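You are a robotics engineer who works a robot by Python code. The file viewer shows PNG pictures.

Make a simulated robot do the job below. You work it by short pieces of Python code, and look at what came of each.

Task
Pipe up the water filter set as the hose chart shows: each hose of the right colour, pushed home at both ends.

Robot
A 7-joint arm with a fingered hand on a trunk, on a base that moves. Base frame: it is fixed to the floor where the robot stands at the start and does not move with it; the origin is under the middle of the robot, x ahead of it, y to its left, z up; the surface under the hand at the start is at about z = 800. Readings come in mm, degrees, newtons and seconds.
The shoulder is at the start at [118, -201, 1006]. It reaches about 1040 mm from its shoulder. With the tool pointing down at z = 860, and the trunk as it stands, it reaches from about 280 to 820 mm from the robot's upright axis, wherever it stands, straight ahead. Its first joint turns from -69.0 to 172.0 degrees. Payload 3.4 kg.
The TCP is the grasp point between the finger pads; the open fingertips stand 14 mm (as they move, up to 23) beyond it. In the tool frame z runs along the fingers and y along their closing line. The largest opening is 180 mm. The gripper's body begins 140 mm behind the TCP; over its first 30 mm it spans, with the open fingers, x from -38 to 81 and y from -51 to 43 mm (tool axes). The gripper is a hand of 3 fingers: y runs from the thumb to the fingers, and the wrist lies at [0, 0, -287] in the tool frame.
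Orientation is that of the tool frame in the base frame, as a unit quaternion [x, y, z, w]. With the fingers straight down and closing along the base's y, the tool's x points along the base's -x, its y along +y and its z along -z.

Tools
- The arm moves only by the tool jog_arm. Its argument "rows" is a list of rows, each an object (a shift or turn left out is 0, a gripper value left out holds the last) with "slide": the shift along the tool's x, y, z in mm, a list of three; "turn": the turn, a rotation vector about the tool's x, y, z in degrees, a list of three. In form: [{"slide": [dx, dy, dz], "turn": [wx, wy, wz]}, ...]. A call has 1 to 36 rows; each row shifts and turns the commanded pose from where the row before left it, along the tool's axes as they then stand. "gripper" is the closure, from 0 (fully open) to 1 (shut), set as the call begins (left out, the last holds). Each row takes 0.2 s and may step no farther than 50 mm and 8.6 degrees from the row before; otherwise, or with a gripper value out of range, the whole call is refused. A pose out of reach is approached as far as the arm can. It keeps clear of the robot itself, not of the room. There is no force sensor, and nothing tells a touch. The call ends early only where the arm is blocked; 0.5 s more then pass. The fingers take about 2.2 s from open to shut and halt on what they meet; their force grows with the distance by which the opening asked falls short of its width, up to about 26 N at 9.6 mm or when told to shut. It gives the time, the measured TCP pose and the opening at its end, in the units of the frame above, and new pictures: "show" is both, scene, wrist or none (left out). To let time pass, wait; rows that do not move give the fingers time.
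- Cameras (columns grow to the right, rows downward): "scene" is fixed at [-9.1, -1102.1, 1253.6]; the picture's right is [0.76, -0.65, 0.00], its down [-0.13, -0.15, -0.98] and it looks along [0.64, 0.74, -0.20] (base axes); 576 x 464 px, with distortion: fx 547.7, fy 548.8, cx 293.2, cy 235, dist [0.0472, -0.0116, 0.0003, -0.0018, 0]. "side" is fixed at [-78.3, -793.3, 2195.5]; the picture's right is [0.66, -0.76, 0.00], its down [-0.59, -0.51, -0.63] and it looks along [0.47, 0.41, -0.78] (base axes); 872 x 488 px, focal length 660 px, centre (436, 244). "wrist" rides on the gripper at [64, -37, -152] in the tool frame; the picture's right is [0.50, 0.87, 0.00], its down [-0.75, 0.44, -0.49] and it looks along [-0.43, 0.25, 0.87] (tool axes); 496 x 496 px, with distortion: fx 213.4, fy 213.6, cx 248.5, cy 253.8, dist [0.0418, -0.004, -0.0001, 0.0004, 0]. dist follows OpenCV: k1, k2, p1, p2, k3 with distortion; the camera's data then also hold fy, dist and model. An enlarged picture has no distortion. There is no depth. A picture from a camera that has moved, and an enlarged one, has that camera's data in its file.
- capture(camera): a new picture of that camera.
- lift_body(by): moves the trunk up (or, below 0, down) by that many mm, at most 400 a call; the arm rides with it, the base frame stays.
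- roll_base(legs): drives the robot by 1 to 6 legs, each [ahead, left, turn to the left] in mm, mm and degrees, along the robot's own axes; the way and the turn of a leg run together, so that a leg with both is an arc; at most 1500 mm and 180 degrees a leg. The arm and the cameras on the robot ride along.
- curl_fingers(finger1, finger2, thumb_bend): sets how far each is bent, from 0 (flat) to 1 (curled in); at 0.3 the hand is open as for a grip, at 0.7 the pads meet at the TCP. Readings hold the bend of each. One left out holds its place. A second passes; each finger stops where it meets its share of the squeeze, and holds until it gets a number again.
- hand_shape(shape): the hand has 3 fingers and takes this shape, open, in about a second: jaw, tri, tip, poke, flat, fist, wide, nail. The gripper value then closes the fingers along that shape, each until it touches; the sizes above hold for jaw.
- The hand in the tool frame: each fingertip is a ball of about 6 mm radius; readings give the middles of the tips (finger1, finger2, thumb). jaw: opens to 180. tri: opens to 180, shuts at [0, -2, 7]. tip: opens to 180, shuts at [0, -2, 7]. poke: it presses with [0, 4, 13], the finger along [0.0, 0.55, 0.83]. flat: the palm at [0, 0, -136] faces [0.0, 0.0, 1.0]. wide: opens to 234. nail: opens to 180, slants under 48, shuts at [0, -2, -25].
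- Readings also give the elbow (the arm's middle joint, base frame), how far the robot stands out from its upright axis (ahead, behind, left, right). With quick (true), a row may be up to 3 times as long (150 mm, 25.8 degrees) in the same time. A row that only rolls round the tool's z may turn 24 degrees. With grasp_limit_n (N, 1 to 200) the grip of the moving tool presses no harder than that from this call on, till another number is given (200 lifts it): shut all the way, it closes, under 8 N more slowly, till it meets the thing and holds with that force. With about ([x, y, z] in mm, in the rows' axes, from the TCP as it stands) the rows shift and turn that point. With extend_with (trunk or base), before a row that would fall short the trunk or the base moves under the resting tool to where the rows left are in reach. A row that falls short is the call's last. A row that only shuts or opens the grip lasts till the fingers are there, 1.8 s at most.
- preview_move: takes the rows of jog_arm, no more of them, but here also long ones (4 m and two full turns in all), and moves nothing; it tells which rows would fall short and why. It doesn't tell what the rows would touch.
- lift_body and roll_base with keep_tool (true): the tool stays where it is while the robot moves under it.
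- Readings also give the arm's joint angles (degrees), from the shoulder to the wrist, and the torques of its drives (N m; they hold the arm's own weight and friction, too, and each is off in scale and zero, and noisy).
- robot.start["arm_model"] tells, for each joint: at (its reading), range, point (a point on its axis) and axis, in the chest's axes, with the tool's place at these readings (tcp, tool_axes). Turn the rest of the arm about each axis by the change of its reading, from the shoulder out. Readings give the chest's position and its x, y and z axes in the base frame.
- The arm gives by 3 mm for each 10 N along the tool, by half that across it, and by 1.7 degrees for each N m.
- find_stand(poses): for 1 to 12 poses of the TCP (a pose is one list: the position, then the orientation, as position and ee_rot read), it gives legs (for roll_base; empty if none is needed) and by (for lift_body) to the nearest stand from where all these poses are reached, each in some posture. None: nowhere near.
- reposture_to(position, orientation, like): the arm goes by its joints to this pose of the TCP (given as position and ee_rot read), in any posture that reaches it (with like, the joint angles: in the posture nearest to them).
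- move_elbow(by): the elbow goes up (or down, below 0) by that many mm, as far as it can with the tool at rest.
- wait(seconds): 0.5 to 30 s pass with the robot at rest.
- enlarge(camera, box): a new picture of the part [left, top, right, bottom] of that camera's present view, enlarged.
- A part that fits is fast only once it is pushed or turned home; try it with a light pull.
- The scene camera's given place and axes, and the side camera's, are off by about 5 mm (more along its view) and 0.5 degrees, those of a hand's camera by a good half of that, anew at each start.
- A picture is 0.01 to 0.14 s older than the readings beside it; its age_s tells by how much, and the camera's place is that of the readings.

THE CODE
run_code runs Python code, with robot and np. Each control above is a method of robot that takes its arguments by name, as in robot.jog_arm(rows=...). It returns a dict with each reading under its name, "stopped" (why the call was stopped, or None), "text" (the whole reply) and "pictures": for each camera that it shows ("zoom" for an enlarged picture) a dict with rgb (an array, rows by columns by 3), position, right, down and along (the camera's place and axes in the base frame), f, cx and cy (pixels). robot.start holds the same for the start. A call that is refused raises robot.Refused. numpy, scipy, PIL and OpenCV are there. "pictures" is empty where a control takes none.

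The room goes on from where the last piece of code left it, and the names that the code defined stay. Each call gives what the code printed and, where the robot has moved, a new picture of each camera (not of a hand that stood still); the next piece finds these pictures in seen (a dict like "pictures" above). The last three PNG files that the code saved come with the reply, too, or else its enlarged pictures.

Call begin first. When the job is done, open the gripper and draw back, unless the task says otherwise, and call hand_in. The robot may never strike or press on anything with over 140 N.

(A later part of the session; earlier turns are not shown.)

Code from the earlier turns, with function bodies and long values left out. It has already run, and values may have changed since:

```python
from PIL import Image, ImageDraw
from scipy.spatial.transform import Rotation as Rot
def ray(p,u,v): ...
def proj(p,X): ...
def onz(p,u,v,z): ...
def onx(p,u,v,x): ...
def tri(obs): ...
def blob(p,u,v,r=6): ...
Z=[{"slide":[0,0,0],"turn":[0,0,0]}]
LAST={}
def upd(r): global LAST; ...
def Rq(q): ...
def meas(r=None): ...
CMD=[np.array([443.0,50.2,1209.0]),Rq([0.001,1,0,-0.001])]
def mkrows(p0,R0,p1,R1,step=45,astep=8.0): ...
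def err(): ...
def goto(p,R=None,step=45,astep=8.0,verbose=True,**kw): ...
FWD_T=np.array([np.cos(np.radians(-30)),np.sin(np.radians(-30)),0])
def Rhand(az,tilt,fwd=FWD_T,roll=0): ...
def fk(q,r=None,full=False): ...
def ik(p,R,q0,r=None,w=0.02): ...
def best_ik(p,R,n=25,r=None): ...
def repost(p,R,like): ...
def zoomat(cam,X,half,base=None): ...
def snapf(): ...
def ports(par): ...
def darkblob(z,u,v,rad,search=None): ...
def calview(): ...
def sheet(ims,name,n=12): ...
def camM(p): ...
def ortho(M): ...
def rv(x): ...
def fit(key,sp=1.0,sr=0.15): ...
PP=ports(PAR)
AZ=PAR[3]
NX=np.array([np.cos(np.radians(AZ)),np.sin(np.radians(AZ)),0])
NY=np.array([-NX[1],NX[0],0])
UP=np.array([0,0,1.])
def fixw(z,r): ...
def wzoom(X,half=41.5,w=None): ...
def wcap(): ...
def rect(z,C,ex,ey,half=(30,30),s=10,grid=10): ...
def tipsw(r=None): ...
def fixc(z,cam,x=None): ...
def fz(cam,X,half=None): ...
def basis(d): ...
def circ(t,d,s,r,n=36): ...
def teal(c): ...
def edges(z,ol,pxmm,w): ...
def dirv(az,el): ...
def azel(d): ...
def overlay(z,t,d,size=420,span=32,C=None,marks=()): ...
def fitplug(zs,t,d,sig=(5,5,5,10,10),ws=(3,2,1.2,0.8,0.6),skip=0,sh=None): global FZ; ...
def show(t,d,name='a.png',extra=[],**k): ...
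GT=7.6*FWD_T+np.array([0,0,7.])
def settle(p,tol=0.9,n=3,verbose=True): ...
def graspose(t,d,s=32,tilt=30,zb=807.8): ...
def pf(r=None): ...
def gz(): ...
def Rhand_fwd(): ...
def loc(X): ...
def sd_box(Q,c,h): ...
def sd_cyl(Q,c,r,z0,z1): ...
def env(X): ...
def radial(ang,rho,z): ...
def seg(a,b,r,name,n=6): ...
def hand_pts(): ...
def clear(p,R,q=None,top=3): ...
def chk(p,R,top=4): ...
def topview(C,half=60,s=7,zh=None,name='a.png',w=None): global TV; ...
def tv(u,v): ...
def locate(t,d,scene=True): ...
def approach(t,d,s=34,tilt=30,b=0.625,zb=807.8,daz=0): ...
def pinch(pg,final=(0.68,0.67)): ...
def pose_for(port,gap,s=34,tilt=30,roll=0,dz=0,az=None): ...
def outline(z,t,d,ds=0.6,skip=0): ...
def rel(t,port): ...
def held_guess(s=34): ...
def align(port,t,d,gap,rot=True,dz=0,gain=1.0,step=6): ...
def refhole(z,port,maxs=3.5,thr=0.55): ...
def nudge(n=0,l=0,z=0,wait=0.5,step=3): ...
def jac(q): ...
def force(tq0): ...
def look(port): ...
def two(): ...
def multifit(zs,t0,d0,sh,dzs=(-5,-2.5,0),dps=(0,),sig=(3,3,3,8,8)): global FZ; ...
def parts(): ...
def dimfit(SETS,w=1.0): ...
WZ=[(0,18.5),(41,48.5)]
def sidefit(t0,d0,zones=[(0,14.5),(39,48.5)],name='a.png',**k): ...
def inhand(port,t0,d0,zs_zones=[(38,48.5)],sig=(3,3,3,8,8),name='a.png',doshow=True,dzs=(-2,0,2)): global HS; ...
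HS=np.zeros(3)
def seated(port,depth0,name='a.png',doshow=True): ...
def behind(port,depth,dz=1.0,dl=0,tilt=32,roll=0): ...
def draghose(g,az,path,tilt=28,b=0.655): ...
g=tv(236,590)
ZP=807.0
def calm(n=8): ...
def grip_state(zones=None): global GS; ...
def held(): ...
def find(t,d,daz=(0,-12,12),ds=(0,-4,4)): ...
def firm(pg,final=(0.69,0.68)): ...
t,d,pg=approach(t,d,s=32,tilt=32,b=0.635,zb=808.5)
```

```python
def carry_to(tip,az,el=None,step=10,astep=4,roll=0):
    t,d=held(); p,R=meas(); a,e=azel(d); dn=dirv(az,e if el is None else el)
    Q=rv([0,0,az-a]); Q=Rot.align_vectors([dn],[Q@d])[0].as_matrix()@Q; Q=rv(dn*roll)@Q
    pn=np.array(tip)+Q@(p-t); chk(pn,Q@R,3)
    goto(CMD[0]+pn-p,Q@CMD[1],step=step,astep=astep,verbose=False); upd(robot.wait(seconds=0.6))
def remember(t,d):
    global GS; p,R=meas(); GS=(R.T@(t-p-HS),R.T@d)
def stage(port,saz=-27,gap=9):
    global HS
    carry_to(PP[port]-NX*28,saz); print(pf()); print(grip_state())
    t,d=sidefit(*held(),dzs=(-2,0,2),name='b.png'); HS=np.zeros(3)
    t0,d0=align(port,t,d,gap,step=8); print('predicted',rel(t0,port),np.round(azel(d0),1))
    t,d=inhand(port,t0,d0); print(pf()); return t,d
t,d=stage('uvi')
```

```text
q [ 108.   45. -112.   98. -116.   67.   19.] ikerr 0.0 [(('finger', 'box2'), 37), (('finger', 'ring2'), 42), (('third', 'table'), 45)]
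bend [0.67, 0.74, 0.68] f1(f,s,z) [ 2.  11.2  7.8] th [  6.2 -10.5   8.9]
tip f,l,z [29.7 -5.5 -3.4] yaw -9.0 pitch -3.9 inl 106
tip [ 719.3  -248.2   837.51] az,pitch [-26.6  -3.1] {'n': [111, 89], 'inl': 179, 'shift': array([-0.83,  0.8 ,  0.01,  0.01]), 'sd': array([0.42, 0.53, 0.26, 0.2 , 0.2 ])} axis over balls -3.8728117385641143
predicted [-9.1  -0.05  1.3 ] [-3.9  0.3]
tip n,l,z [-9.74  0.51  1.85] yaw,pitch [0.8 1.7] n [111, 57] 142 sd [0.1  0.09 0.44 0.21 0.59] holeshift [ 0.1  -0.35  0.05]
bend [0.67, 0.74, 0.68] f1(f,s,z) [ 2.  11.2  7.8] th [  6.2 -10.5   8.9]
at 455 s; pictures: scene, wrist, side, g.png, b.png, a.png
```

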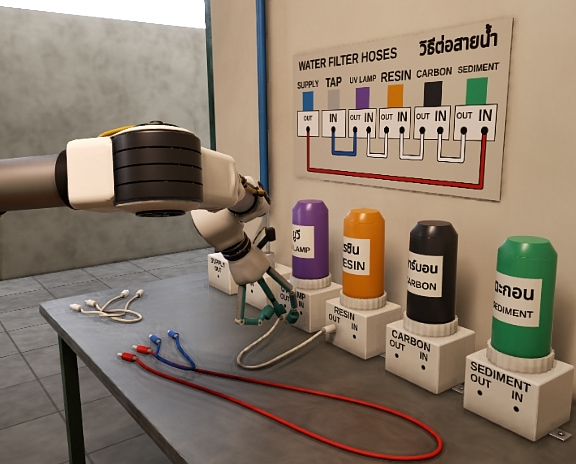

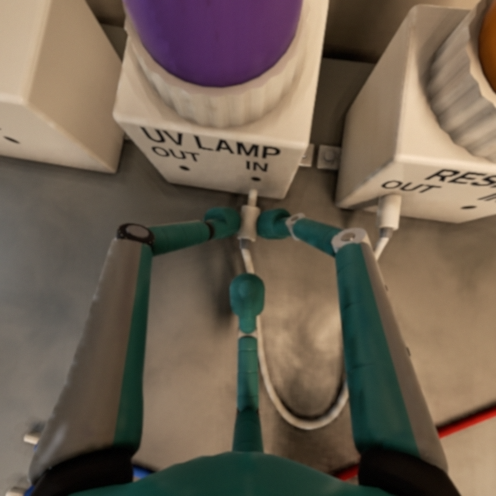

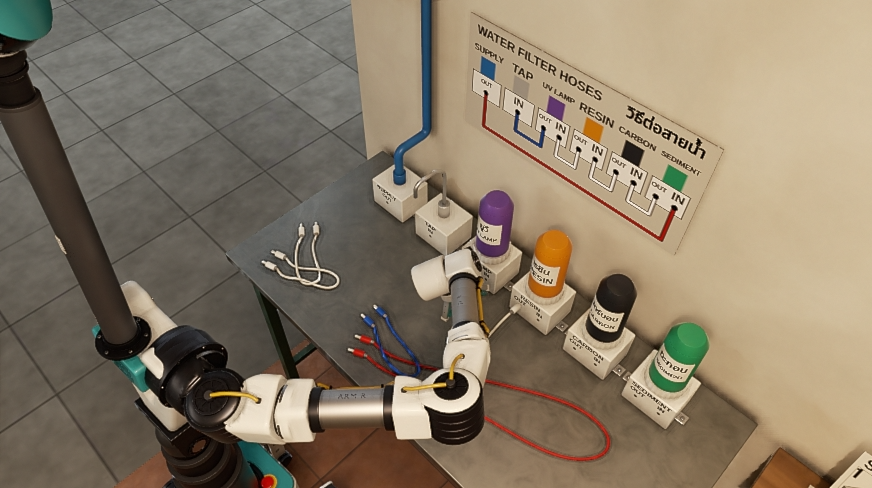

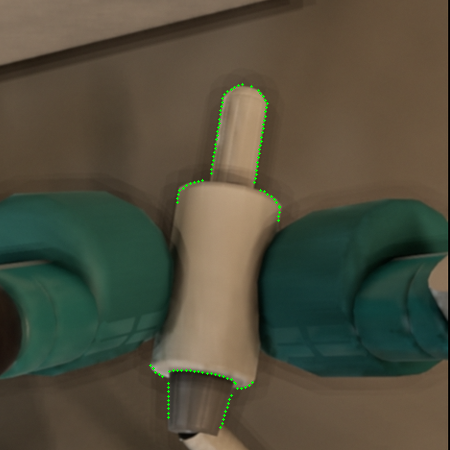

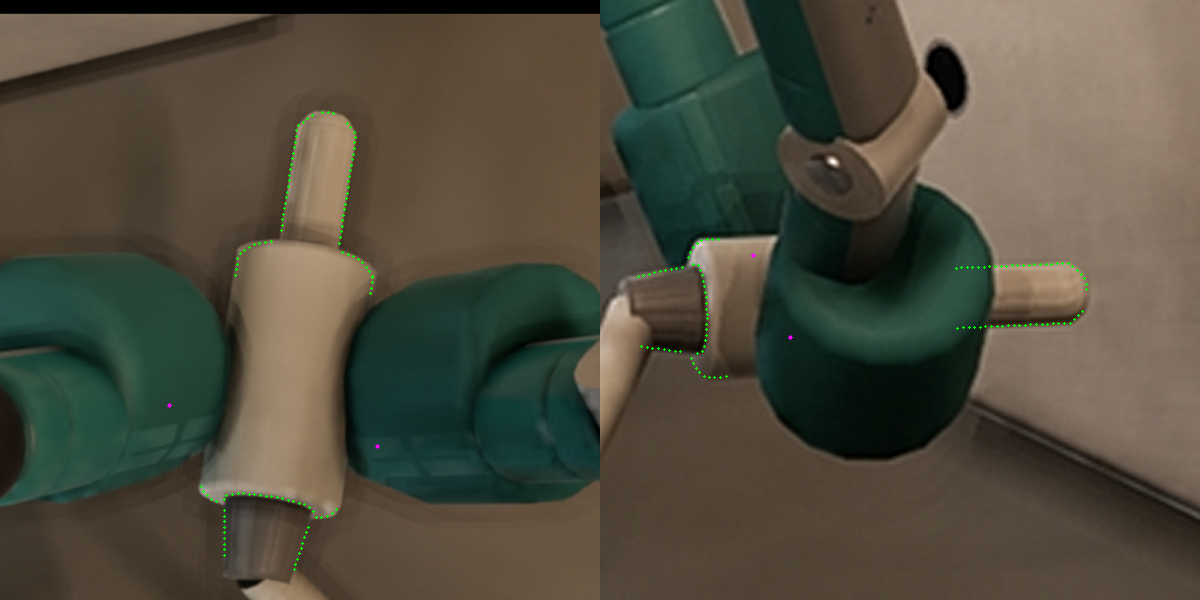

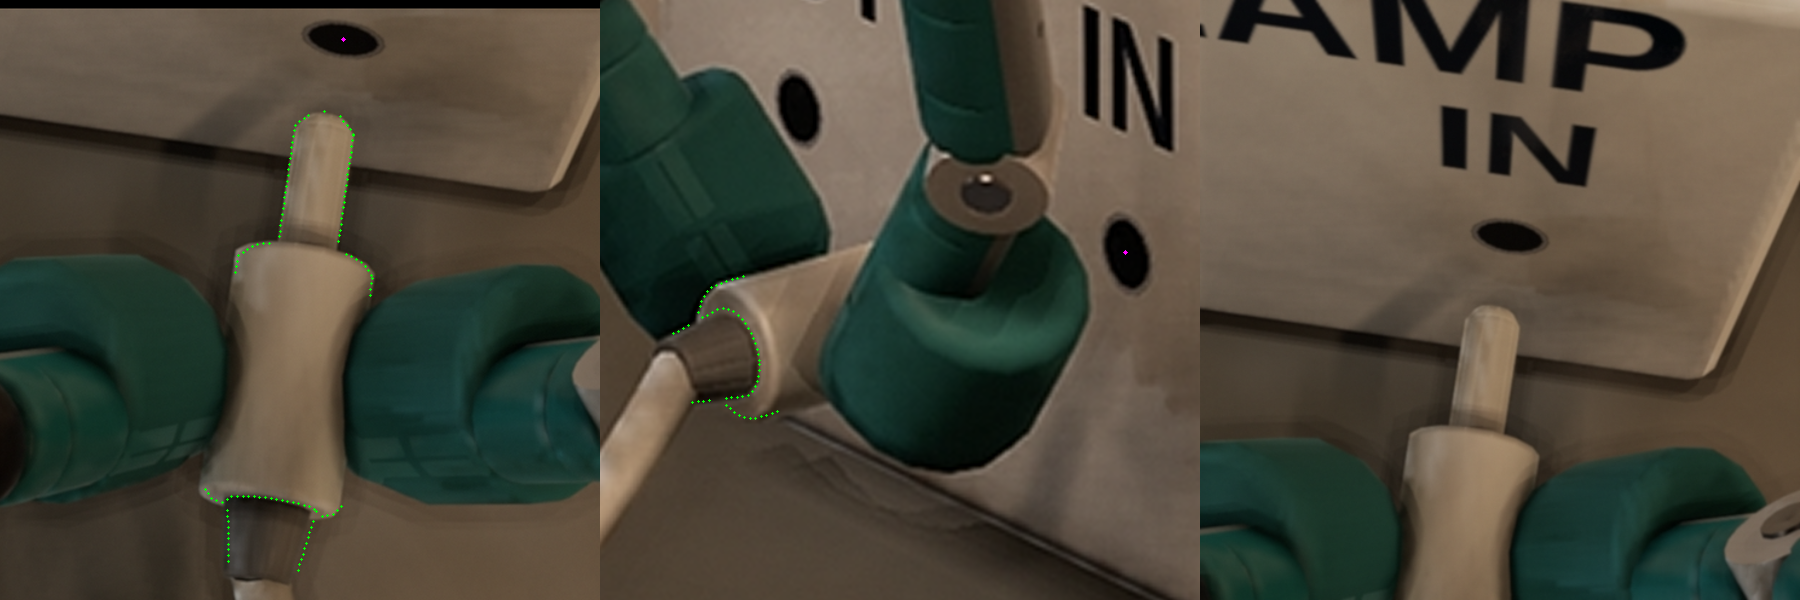

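```python
def rearslip():
    t0,d0=held(); z=wzoom(t0-d0*28); z['zones']=[(15.5,18.5),(41,48.5)]
    t,d,info=fitplug([z],t0,d0,sig=(3,3,0.5,6,1.5),sh=[0.01],ws=(3,2,1,0.6))
    e=t-t0; return np.array([e@NX,e@NY,azel(d)[0]-azel(d0)[0]]),info['inl'],z['rgb']
def feed(port,t,d,zt=0.6,depth=9.5,zs_zones=[(38,48.5)]):
    for k in range(5):
        gap=3.5 if k==0 else 2.0
        t0,d0=align(port,t,d,gap,rot=False,dz=zt,gain=1.0 if k==0 else 0.85)
        t,d=inhand(port,t0,d0,dzs=(0,),doshow=False,zs_zones=zs_zones); e=rel(t,port)
        if k>0 and abs(e[1])<0.55 and abs(e[2]-zt)<0.7: break
    else: print('not aligned'); return None
    remember(t,d); tq0=np.array(LAST['joint torques']); ims=[]; n=e[0]; first=True
    while n<depth-0.3:
        st=min(2.5,depth-n); nudge(n=st,l=-0.5*e[1] if first else 0,z=0.5*(zt-e[2]) if first else 0); n+=st; first=False
        sl,inl,im=rearslip(); ims.append(im); print('n %.1f'%n,'slip',sl,inl,force(tq0),pf())
        if sl[0]<-1.5 or inl<25: print('slipping'); break
    sheet(ims,'a.png',5); return n
n=feed('uvi',t,d)
```

```text
tip n,l,z [-4.67  0.39  0.49] yaw,pitch [0.6 2. ] n [113, 59] 141 sd [0.1  0.09 0.42 0.22 0.56] holeshift [ 0.69 -0.92  0.3 ]
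no hole (array([2.45, 5.48]), np.float64(0.1653511187256522))
tip n,l,z [-1.8  -0.75 -0.52] yaw,pitch [0.6 1.7] n [109, 58] 146 sd [0.46 0.55 0.47 0.24 0.67] holeshift None
no hole (array([2.3 , 6.07]), np.float64(0.16847928436911486))
tip n,l,z [-1.83 -0.58 -0.33] yaw,pitch [0.7 0.3] n [110, 59] 145 sd [0.46 0.55 0.44 0.27 0.62] holeshift None
tip n,l,z [-1.53 -0.48  0.84] yaw,pitch [0.1 1.5] n [112, 56] 136 sd [0.1  0.09 0.42 0.25 0.56] holeshift [ 1.24 -0.33  0.52]
n 1.0 slip [0.02 0.12 0.73] 46 [ 0.4  0.4 -0.5] bend [0.67, 0.74, 0.68] f1(f,s,z) [ 2.9 12.2  8.7] th [  6.2 -10.5   8.9]
n 3.5 slip [-0.24 -0.53 -1.07] 49 [0.5 0.  0.5] bend [0.68, 0.74, 0.68] f1(f,s,z) [ 2.3 11.7  7.8] th [  6.2 -10.5   8.9]
n 6.0 slip [-0.76 -0.87 -1.53] 52 [ 2.3 -0.2  0.1] bend [0.68, 0.74, 0.68] f1(f,s,z) [ 2.3 11.7  7.8] th [  6.2 -10.5   8.9]
n 8.5 slip [-1.31 -1.12 -1.47] 45 [ 5.1 -0.7 -0.6] bend [0.68, 0.74, 0.68] f1(f,s,z) [ 1.3 11.4  8.7] th [  6.2 -10.5   8.9]
n 9.5 slip [-1.13 -0.67 -1.39] 49 [ 4.3 -0.8 -0.2] bend [0.68, 0.74, 0.68] f1(f,s,z) [ 3.  12.   7.5] th [  6.2 -10.5   8.9]
at 464 s; pictures: scene, wrist, side
```

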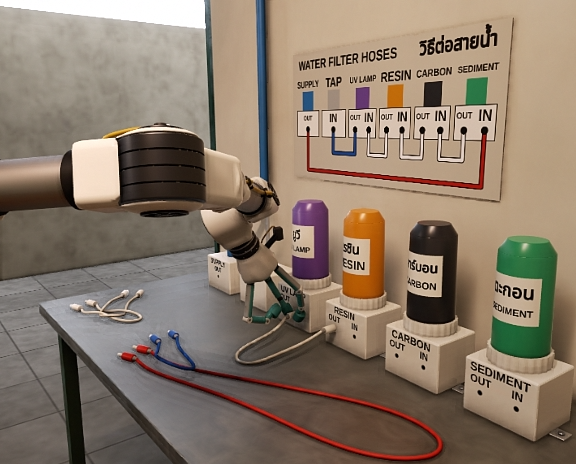

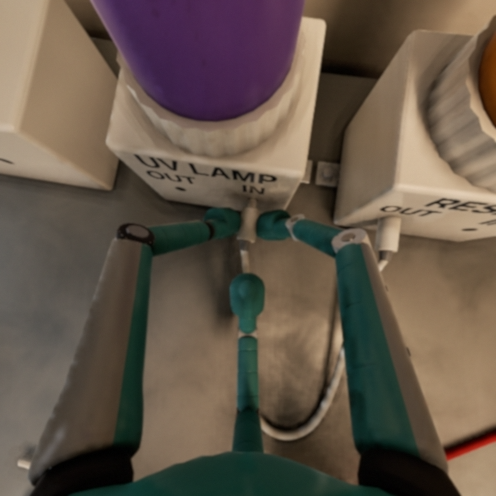

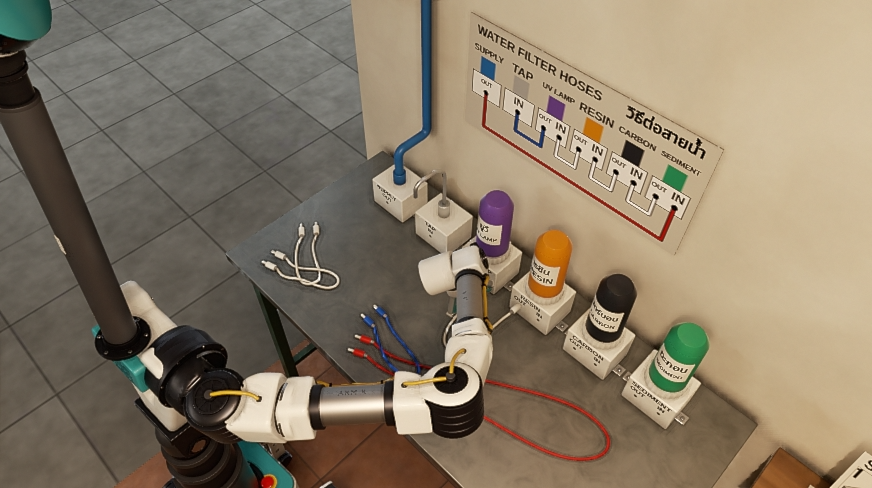

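```python
nudge(n=2); sl,inl,im=rearslip(); print(sl,inl,pf())
Image.fromarray(np.hstack([wzoom(PP['uvi']-NX*18)['rgb']]*1)).save('c1.png')
```

```text
[-1.22 -1.11 -1.96] 53 bend [0.68, 0.74, 0.68] f1(f,s,z) [ 3.  12.   7.5] th [  6.2 -10.5   8.9]
at 466 s; pictures: scene, wrist, side, c1.png
```

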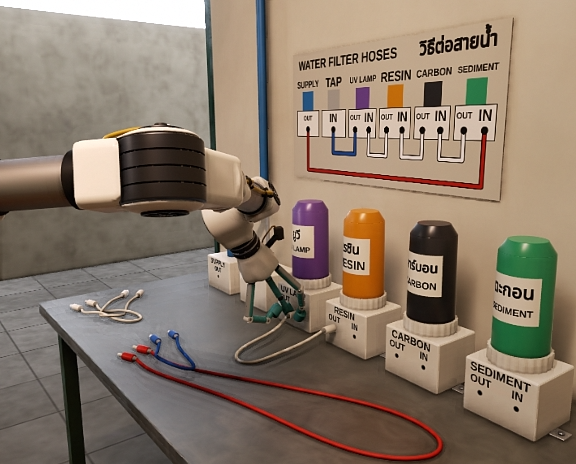

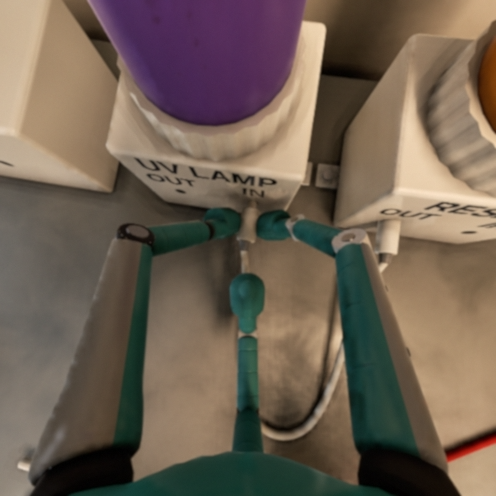

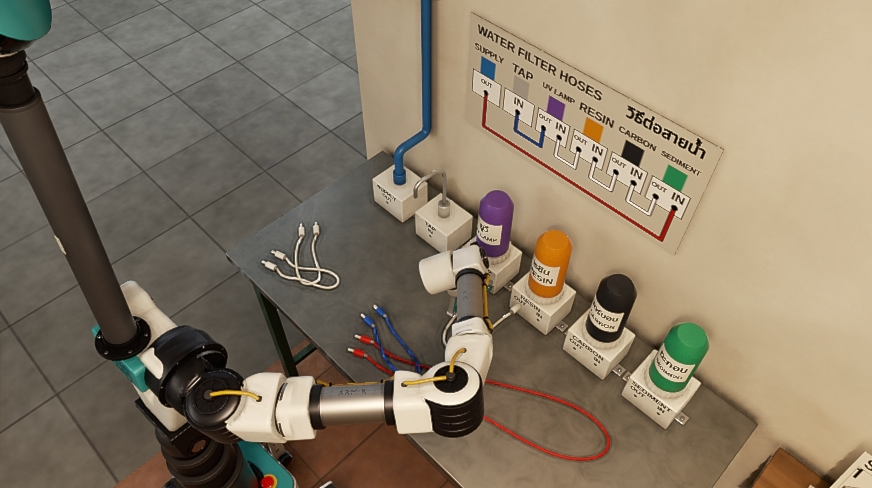

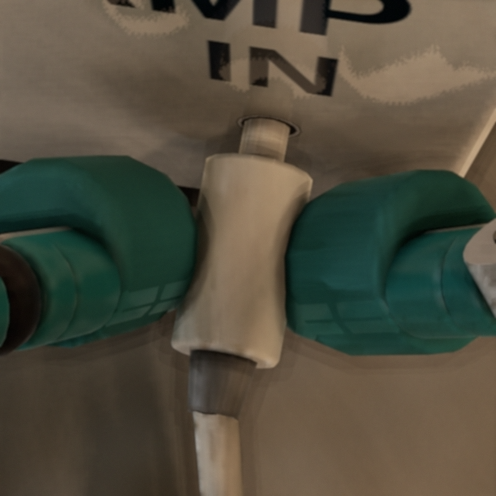

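```python
CNT=[0]
def nm(): CNT[0]+=1; return 'p%d.png'%CNT[0]
def pushhome(port,depth=10,tilt=32,roll=0,fmax=42):
    upd(robot.curl_fingers(finger1=0.635,thumb_bend=0.635))
    behind(port,depth,dl=0.5,tilt=tilt,roll=roll)
    t,d=seated(port,depth,doshow=False); dep=rel(t,port)[0]
    if dep<6 or dep>13: show(t,d,name=nm()); print('unexpected depth'); return
    if abs(dep-depth)>1.2: nudge(n=dep-depth)
    upd(robot.jog_arm(rows=Z,grasp_limit_n=200))
    for b in [(0.665,0.665),(0.68,0.68),(0.695,0.692),(0.715,0.702)]: upd(robot.curl_fingers(finger1=b[0],thumb_bend=b[1]))
    upd(robot.wait(seconds=1.0)); print(pf())
    tq0=np.array(LAST['joint torques']); ims=look(port)[:1]; c0=rel(CMD[0],port)[0]; tot=0; home=0
    for k in range(14):
        st=4 if k<3 else 2.5; nudge(n=st); tot+=st; F=force(tq0); p,R=meas(); g=rel(p+R@GT,port)
        T=np.array(LAST['fingertips']); sep=np.linalg.norm(T[0]-T[2]); print('pad',g,'F',F,'sep %.1f'%sep); ims+=look(port)[:1]
        if g[0]>-29.3: home+=1
        if F[0]>fmax or sep>21 or (home>=2 and F[0]>24): break
    back=rel(CMD[0]-meas()[0]+PP[port],port)[0]; nudge(n=-back,step=5)
    upd(robot.curl_fingers(finger1=0.635,thumb_bend=0.635)); upd(robot.jog_arm(rows=Z,grasp_limit_n=12)); upd(robot.wait(seconds=0.5))
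    t,d=seated(port,15.7,doshow=False)
    sheet([ims[0]]+ims[-3:]+[overlay(z,t,d,size=496,span=32,marks=[PP[port]]) for z in FZ],nm(),3); return rel(t,port)[0]
print(pushhome('uvi'))
```

```text
settled [-0.01 -0.07  0.26] cmd off [ 2.3   0.82 -0.9 ]
tip n,l,z [9.35 0.1  0.53] yaw,pitch [0.1 0.2] [137, 75] 121 wrist shift [ 0.06 -0.68]
bend [0.69, 0.74, 0.7] f1(f,s,z) [3.4 7.9 6.9] th [ 3.9 -6.9  8. ]
pad [-37.12   0.51  -1.48] F [7.6 0.3 0.4] sep 15.2
pad [-34.86   1.19  -1.62] F [11.7 -0.   0.3] sep 15.2
pad [-31.62   0.7   -1.  ] F [13.7 -0.4 -0.7] sep 11.7
pad [-28.23  -2.    -4.01] F [10.4  2.6  3.5] sep 11.0
pad [-25.09   0.33  -3.64] F [ 9.4 -0.1  4.2] sep 9.0
pad [-25.18   0.01  -4.19] F [16.3  2.1  4.8] sep 9.9
pad [-18.69   5.17  -1.52] F [13.  -6.2  4. ] sep 11.3
pad [-18.28   4.99  -1.82] F [15.5 -6.4  3.1] sep 11.4
pad [-9.7  -0.24 -2.77] F [0.1 0.8 5. ] sep 19.4
pad [-9.34  3.32 -3.69] F [ 1.8 -5.4  8.4] sep 15.0
pad [-6.77  2.4  -2.6 ] F [ 6.1 -5.   5.9] sep 15.1
pad [-6.55  4.94 -3.91] F [ 8.7 -6.   6.8] sep 13.7
pad [-5.04  4.84 -4.63] F [11.6 -7.7  8.7] sep 13.7
pad [-3.45  5.03 -4.33] F [13.7 -7.8  8.4] sep 13.2
tip n,l,z [15.7 -0.3  0.1] yaw,pitch [ 0.8 -0.9] [136, 124] 209 wrist shift [-0.24 -0.14]
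15.696727016980326
at 495 s; pictures: scene, wrist, side, p1.png
```

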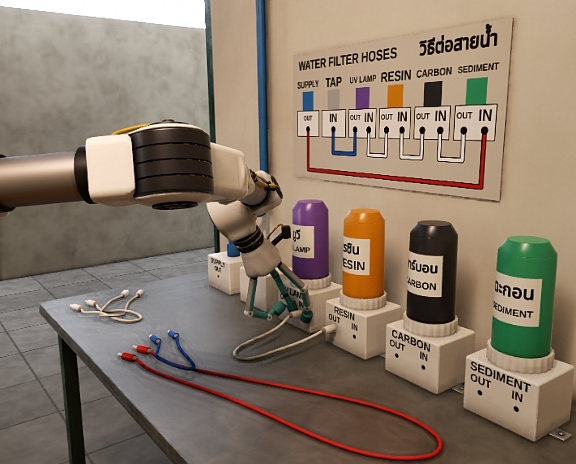

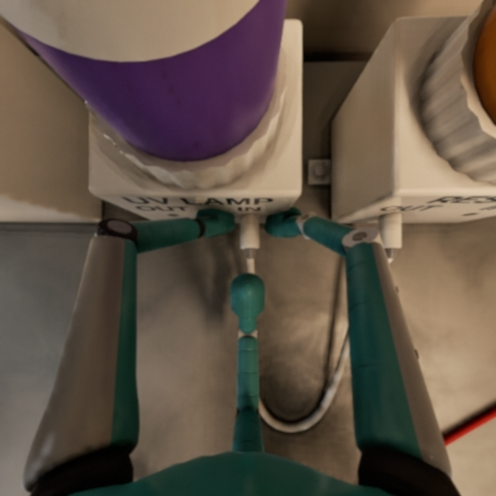

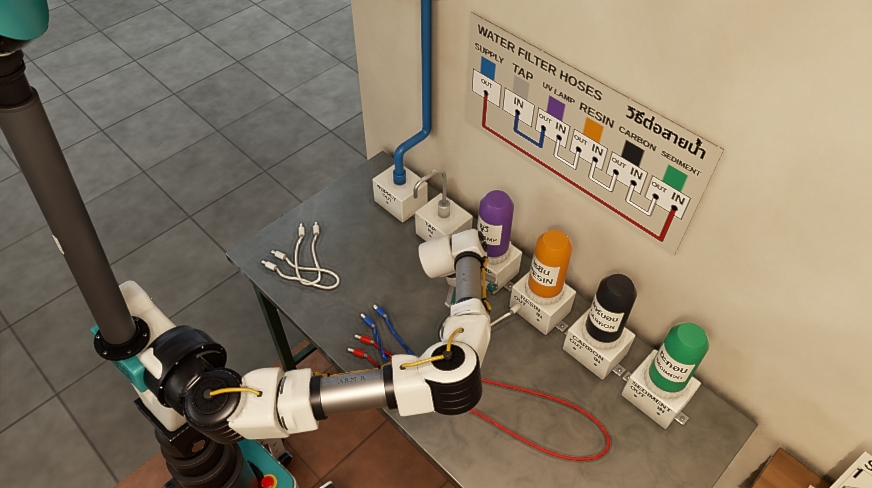

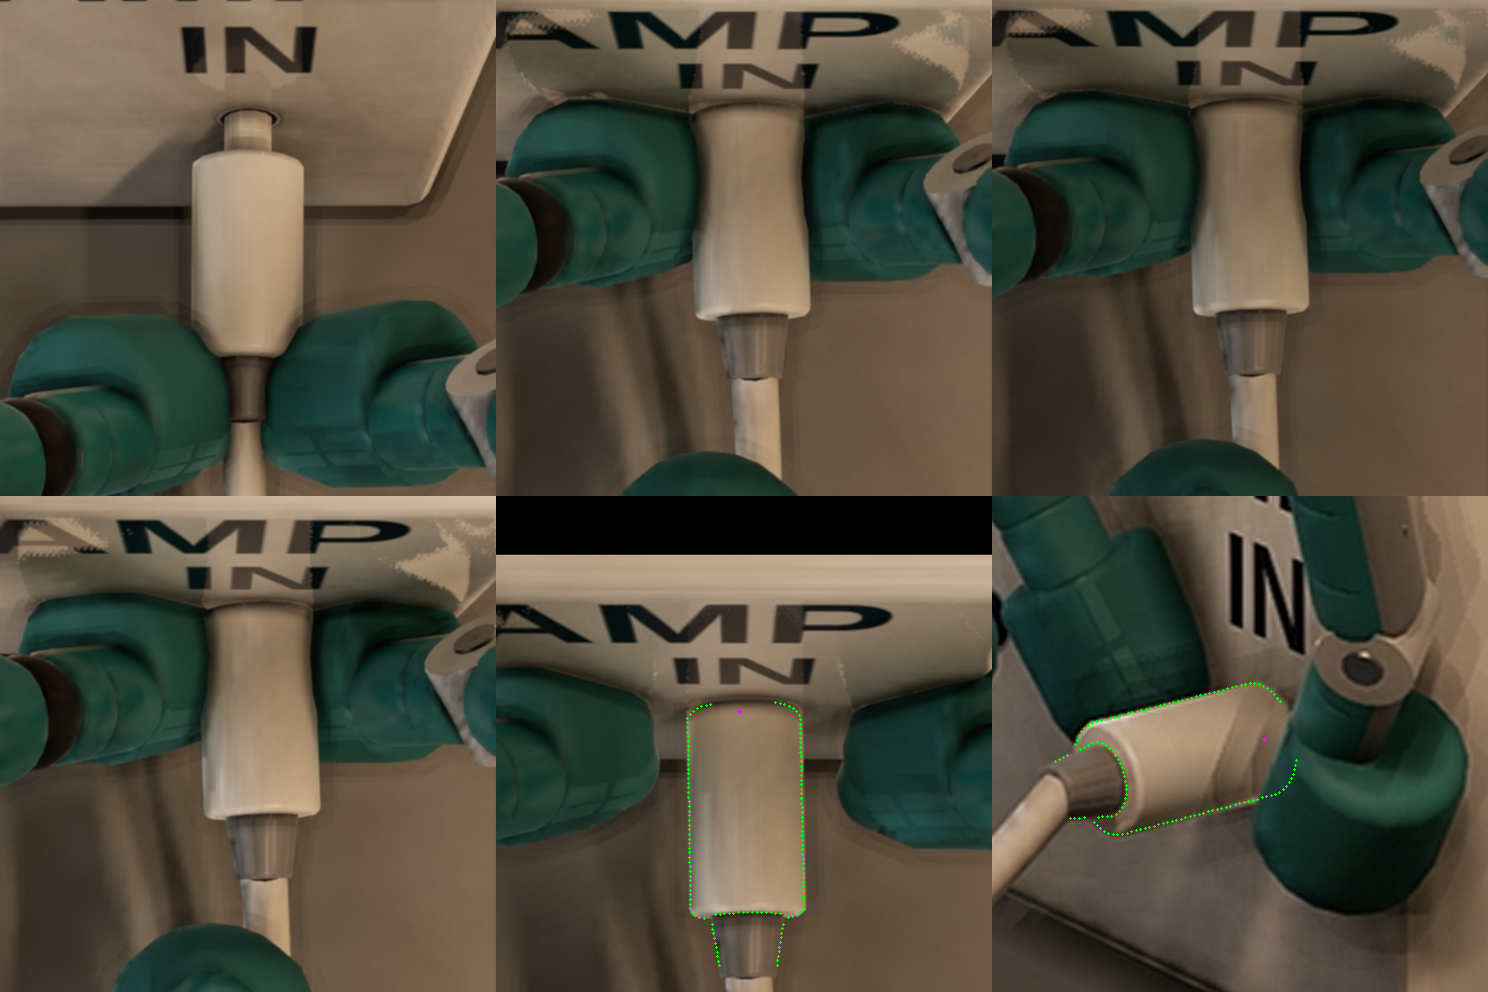

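```python
nudge(n=-12,z=2,step=4)
def pulltest(port,tilt=32,roll=0):
    R=Rhand(AZ,tilt,roll=roll); p=PP[port]-NX*(34-16)+UP*0.5-R@GT; goto(p,R,step=4,verbose=False,grasp_limit_n=20); settle(p,n=2,verbose=False)
    for b in [(0.66,0.66),(0.675,0.672),(0.695,0.68)]: upd(robot.curl_fingers(finger1=b[0],thumb_bend=b[1]))
    upd(robot.wait(seconds=1)); tq0=np.array(LAST['joint torques'])
    nudge(n=-4,step=2); print('pull',force(tq0),pf()); nudge(n=3)
    upd(robot.curl_fingers(finger1=0.62,thumb_bend=0.62)); nudge(n=-10,z=3,step=5)
    t,d=seated(port,15.7,doshow=False); upd(robot.jog_arm(rows=Z,grasp_limit_n=12)); return [overlay(z,t,d,size=496,span=32,marks=[PP[port]]) for z in FZ]
def depth_now(port):
    zw=wzoom(PP[port]-NX*15); zw['zones']=[(15.5,33)]; best=None
    for dep in (9.5,12.5,15.7):
        t,d,info=fitplug([zw],PP[port]+NX*dep,NX.copy(),sig=(2,1,0.3,2,0.5),sh=[0.01],ws=(1.8,1,0.6))
        ol,pm=outline(FZ[0],t,d); e=[a for a in edges(FZ[0],[o for o in ol if o[0][0]<16.9],pm,0.4)]
        sc=info['inl']+3*len(e)
        if best is None or sc>best[0]: best=(sc,rel(t,port)[0])
    return best[1],zw['rgb']
def pushhome(port,depth=10,tilt=32,roll=0,fmax=40,dz=2.3):
    upd(robot.curl_fingers(finger1=0.635,thumb_bend=0.635))
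    behind(port,depth,dl=0.5,dz=dz,tilt=tilt,roll=roll)
    t,d=seated(port,depth,doshow=False); dep=rel(t,port)[0]
    if dep<6 or dep>13: show(t,d,name=nm()); print('unexpected depth'); return
    if abs(dep-depth)>1.2: nudge(n=dep-depth)
    upd(robot.jog_arm(rows=Z,grasp_limit_n=200))
    for b in [(0.665,0.665),(0.68,0.68),(0.695,0.692),(0.712,0.70)]: upd(robot.curl_fingers(finger1=b[0],thumb_bend=b[1]))
    upd(robot.wait(seconds=1.0)); print(pf())
    tq0=np.array(LAST['joint torques']); ims=look(port)[:1]; home=0
    for k in range(12):
        nudge(n=4 if k<2 else 2.5); F=force(tq0); p,R=meas(); g=rel(p+R@GT,port); dn,im=depth_now(port); ims.append(im)
        T=np.array(LAST['fingertips']); sep=np.linalg.norm(T[0]-T[2]); print('pad',g,'F',F,'sep %.1f depth %.1f'%(sep,dn))
        if dn>14.3 and g[0]>-31.5: home+=1
        if F[0]>fmax or sep>21 or home>=2 or g[0]>-25.5: break
    back=rel(CMD[0]-meas()[0]+PP[port],port)[0]; nudge(n=-back,step=5)
    upd(robot.curl_fingers(finger1=0.635,thumb_bend=0.635)); upd(robot.jog_arm(rows=Z,grasp_limit_n=12)); upd(robot.wait(seconds=0.5))
    t,d=seated(port,15.7,doshow=False)
    sheet([ims[0]]+ims[-3:]+[overlay(z,t,d,size=496,span=32,marks=[PP[port]]) for z in FZ],nm(),3); return rel(t,port)[0]
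sheet(pulltest('uvi'),nm()); print(depth_now('uvi')[0])
goto(CMD[0]-NX*15+UP*50,step=12,verbose=False)
```

```text
pull [-6.4  0.1  1.4] bend [0.67, 0.74, 0.68] f1(f,s,z) [4.7 9.6 9.7] th [  6.7 -11.2   8.9]
tip n,l,z [15.38 -0.14  0.2 ] yaw,pitch [ 1.8 -0.4] [135, 89] 193 wrist shift [-0.51  0.32]
15.148235196117378
at 513 s; pictures: scene, wrist, side, p2.png
```

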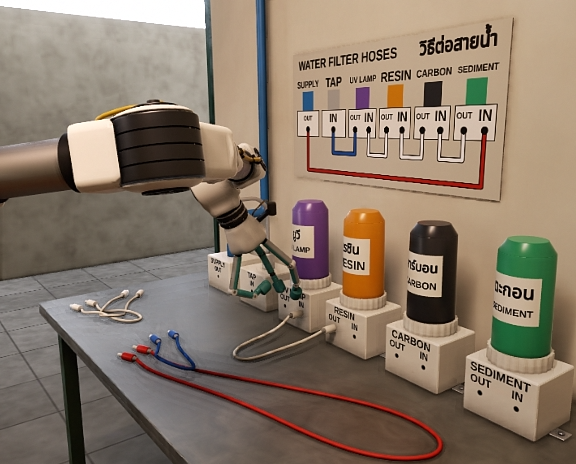

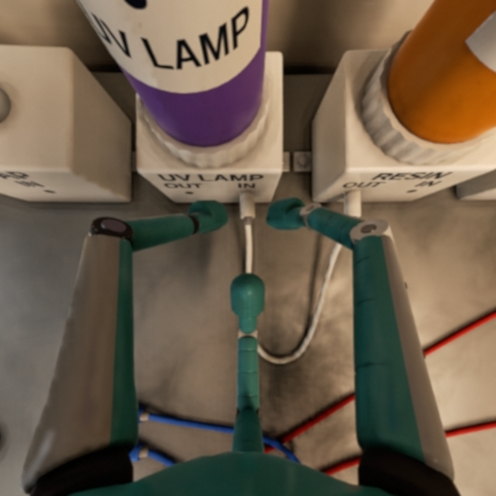

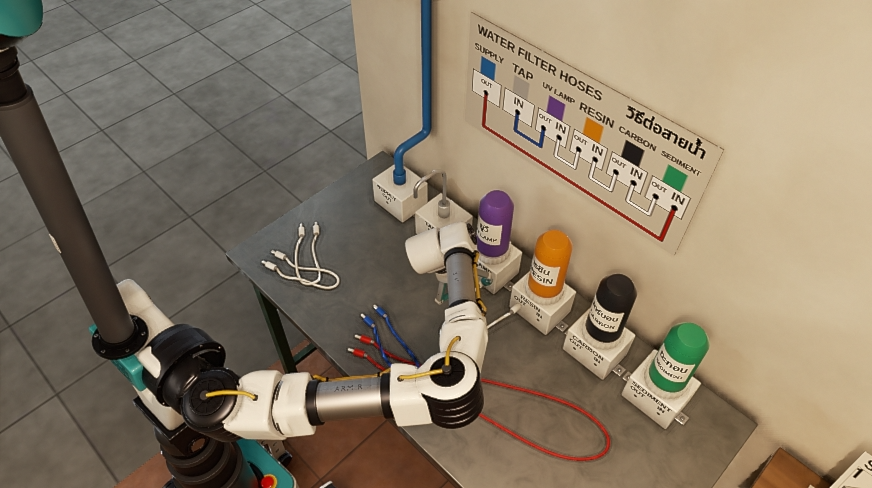

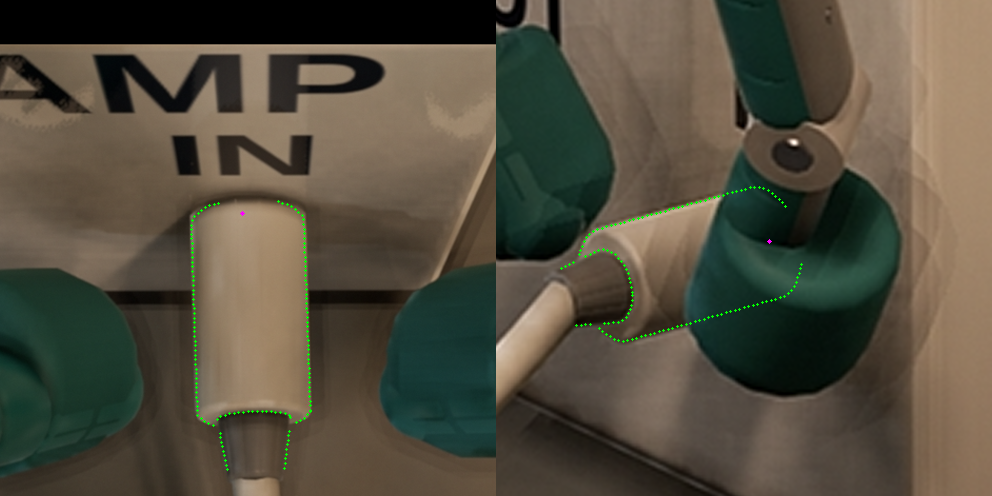

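```python
goto([580,-180,890],Rhand(40,30),verbose=False)
t=np.array([516.3,-74.5,ZP]); d=dirv(84,0)
goto(graspose(t,d)[0]+[0,0,50],Rhand(84,30)); upd(robot.wait(seconds=0.5))
t,d=find(t,d)
t,d,pg=approach(t,d,s=33,tilt=30,b=0.635,zb=808.5)
firm(pg)
```

```text
at [ 511.9  -116.35  860.06] err [-1.    2.35 -0.46] [ 0.33 -0.14  0.11] q [102.1, 60.9, -108.6, 106.5, -68.5, 54.2, -108.6]
found [516.18 -73.29 807.5 ] [82.8 -5.9] [191] 189
q [  97.   60. -111.  104.  -70.   49. -110.] ikerr 0.0 [(('third', 'table'), 14), (('finger', 'table'), 33), (('palm', 'table'), 99), (('wrist', 'table'), 144)]
plug [515.32 -74.1  807.53] [82.9 -5.4] [187, 132] 281
settled [-0.8   1.65 -0.46] cmd off [ 0.41 -1.31  0.17]
plug [516.02 -73.21 807.18] [82.9 -5.6] [185, 119] 272
left to go [ 1.51 -0.76 -3.54]
off [ 0.79 -0.04  0.64]
bend [0.67, 0.74, 0.66] f1(f,s,z) [ 6.5 12.4  8. ] th [  6.7 -11.2   7.5]
bend [0.67, 0.74, 0.67] f1(f,s,z) [ 6.2 10.9  7. ] th [  7.5 -12.8   6.3] [808.67 809.92]
bend [0.66, 0.74, 0.68] f1(f,s,z) [ 6.9 11.8  8.8] th [  5.9 -10.1   7.4] [806.57 807.29]
1 bend [0.66, 0.74, 0.69] f1(f,s,z) [ 5.6 14.5 10.3] th [ 5.7 -8.5  8.7]
tip f,l,z [32.  -1.1 -3.2] yaw 1.7 pitch -1.8 inl 106
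at 534 s; pictures: scene, wrist, side, a.png, g.png
```

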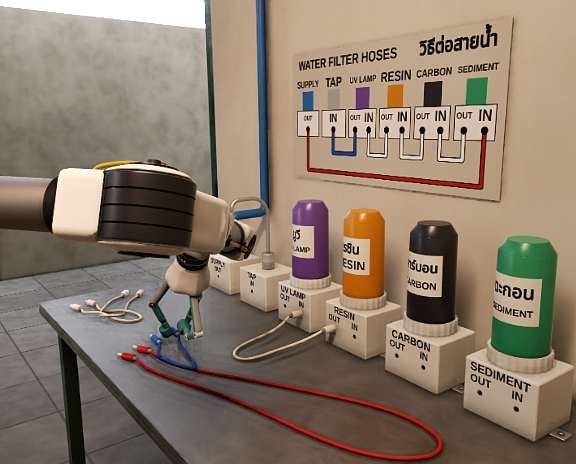

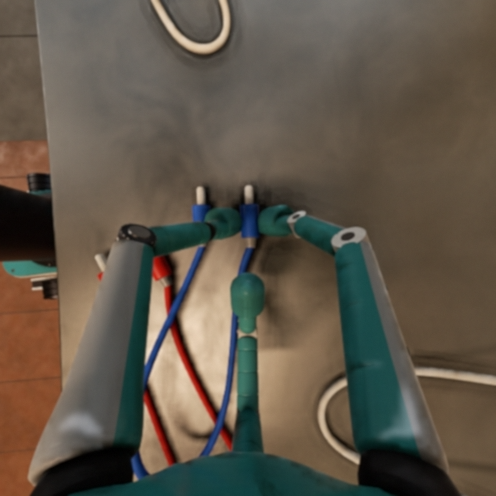

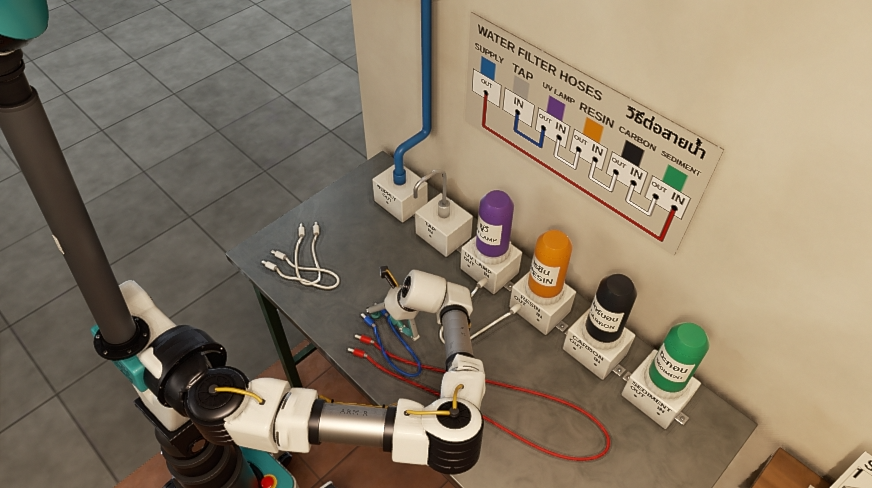

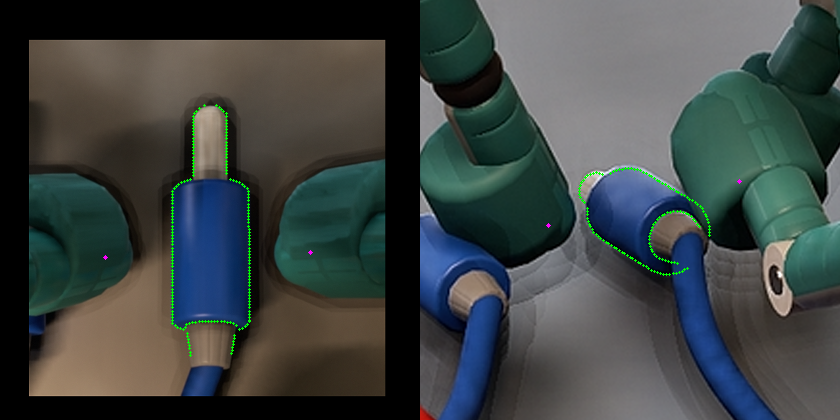

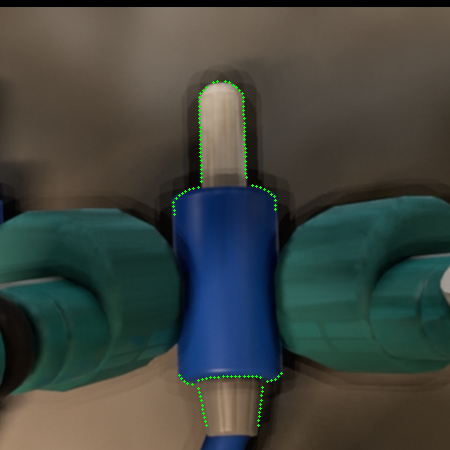

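```python
carry_to([600,-30,832],60); print(grip_state())
carry_to([690,-50,835],20); print(grip_state())
carry_to([715,-120,838],-5); print(grip_state(),pf())
```

```text
q [ 102.   50. -109.  103.  -85.   45.  -68.] ikerr 0.0 [(('third', 'table'), 41), (('finger', 'table'), 59), (('camera', 'spout'), 113)]
tip f,l,z [32.2 -0.4 -2.7] yaw 3.0 pitch 1.5 inl 102
q [ 106.   37. -109.  100. -109.   56.   -6.] ikerr 0.0 [(('third', 'table'), 44), (('camera', 'spout'), 45), (('finger', 'table'), 62)]
tip f,l,z [32.3  0.5 -2.6] yaw 4.4 pitch 3.4 inl 89
q [ 109.   33. -114.   96. -111.   64.   20.] ikerr 0.0 [(('third', 'table'), 46), (('camera', 'spout'), 51), (('finger', 'box1'), 58)]
tip f,l,z [32.1  0.7 -2.1] yaw 5.1 pitch 3.1 inl 95 bend [0.66, 0.74, 0.69] f1(f,s,z) [ 5.6 14.5 10.3] th [ 5.7 -8.5  8.7]
at 543 s; pictures: scene, wrist, side, g.png
```

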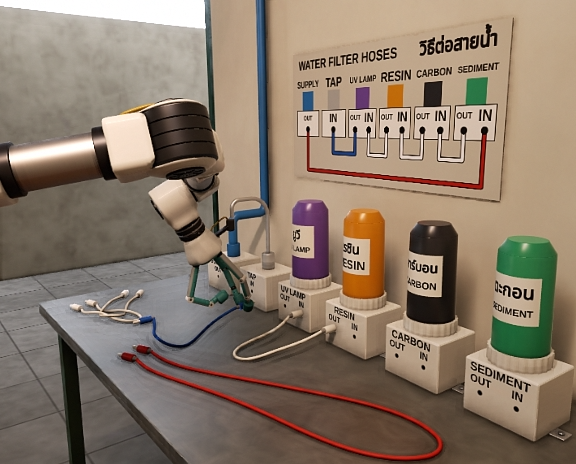

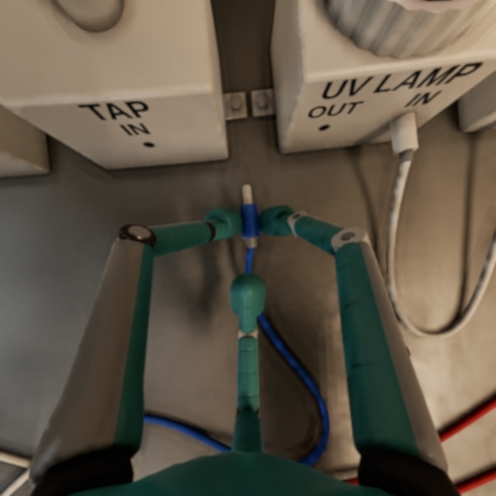

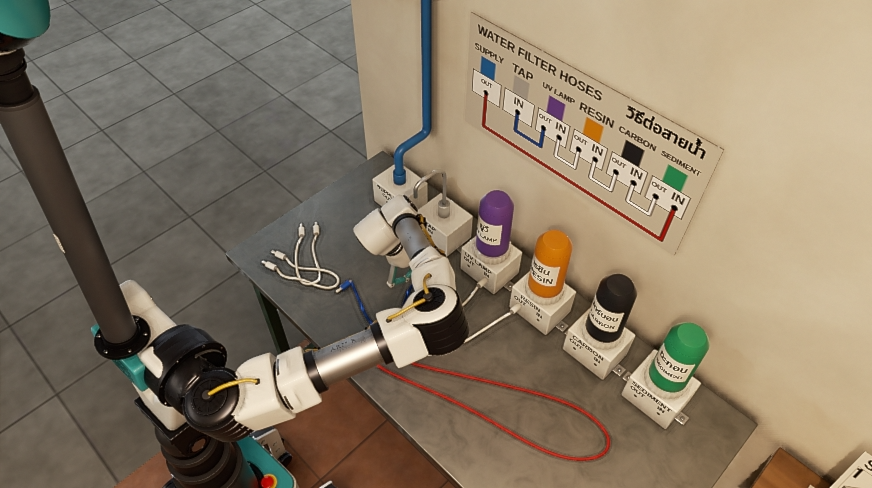

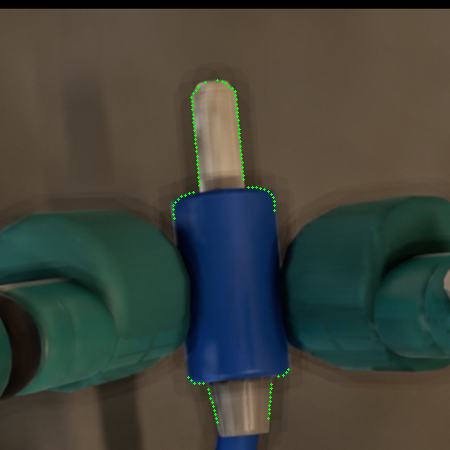

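```python
t,d=stage('uvo',saz=-22)
```

```text
q [ 110.   33. -115.   92. -110.   71.   32.] ikerr 0.0 [(('finger', 'box2'), 37), (('finger', 'box1'), 40), (('third', 'table'), 47)]
bend [0.66, 0.74, 0.69] f1(f,s,z) [ 5.6 14.5 10.3] th [ 5.7 -8.5  8.7]
tip f,l,z [32.2  0.5 -2.3] yaw 4.5 pitch 4.1 inl 102
tip [ 722.17 -186.94  838.32] az,pitch [-22.5   4.5] {'n': [105, 101], 'inl': 187, 'shift': array([-0.13,  0.73,  0.  ,  0.  ]), 'sd': array([0.4 , 0.52, 0.25, 0.16, 0.21])} axis over balls -4.6057523587339055
predicted [-8.64 -0.1   0.29] [-3.8  0. ]
tip n,l,z [-8.64 -0.6   2.72] yaw,pitch [-1.7  2.7] n [102, 59] 155 sd [0.1  0.09 0.64 0.18 0.86] holeshift [0.96 0.26 0.26]
bend [0.66, 0.74, 0.69] f1(f,s,z) [ 5.6 14.5 10.3] th [ 5.7 -8.5  8.7]
at 548 s; pictures: scene, wrist, side, g.png, b.png, a.png
```

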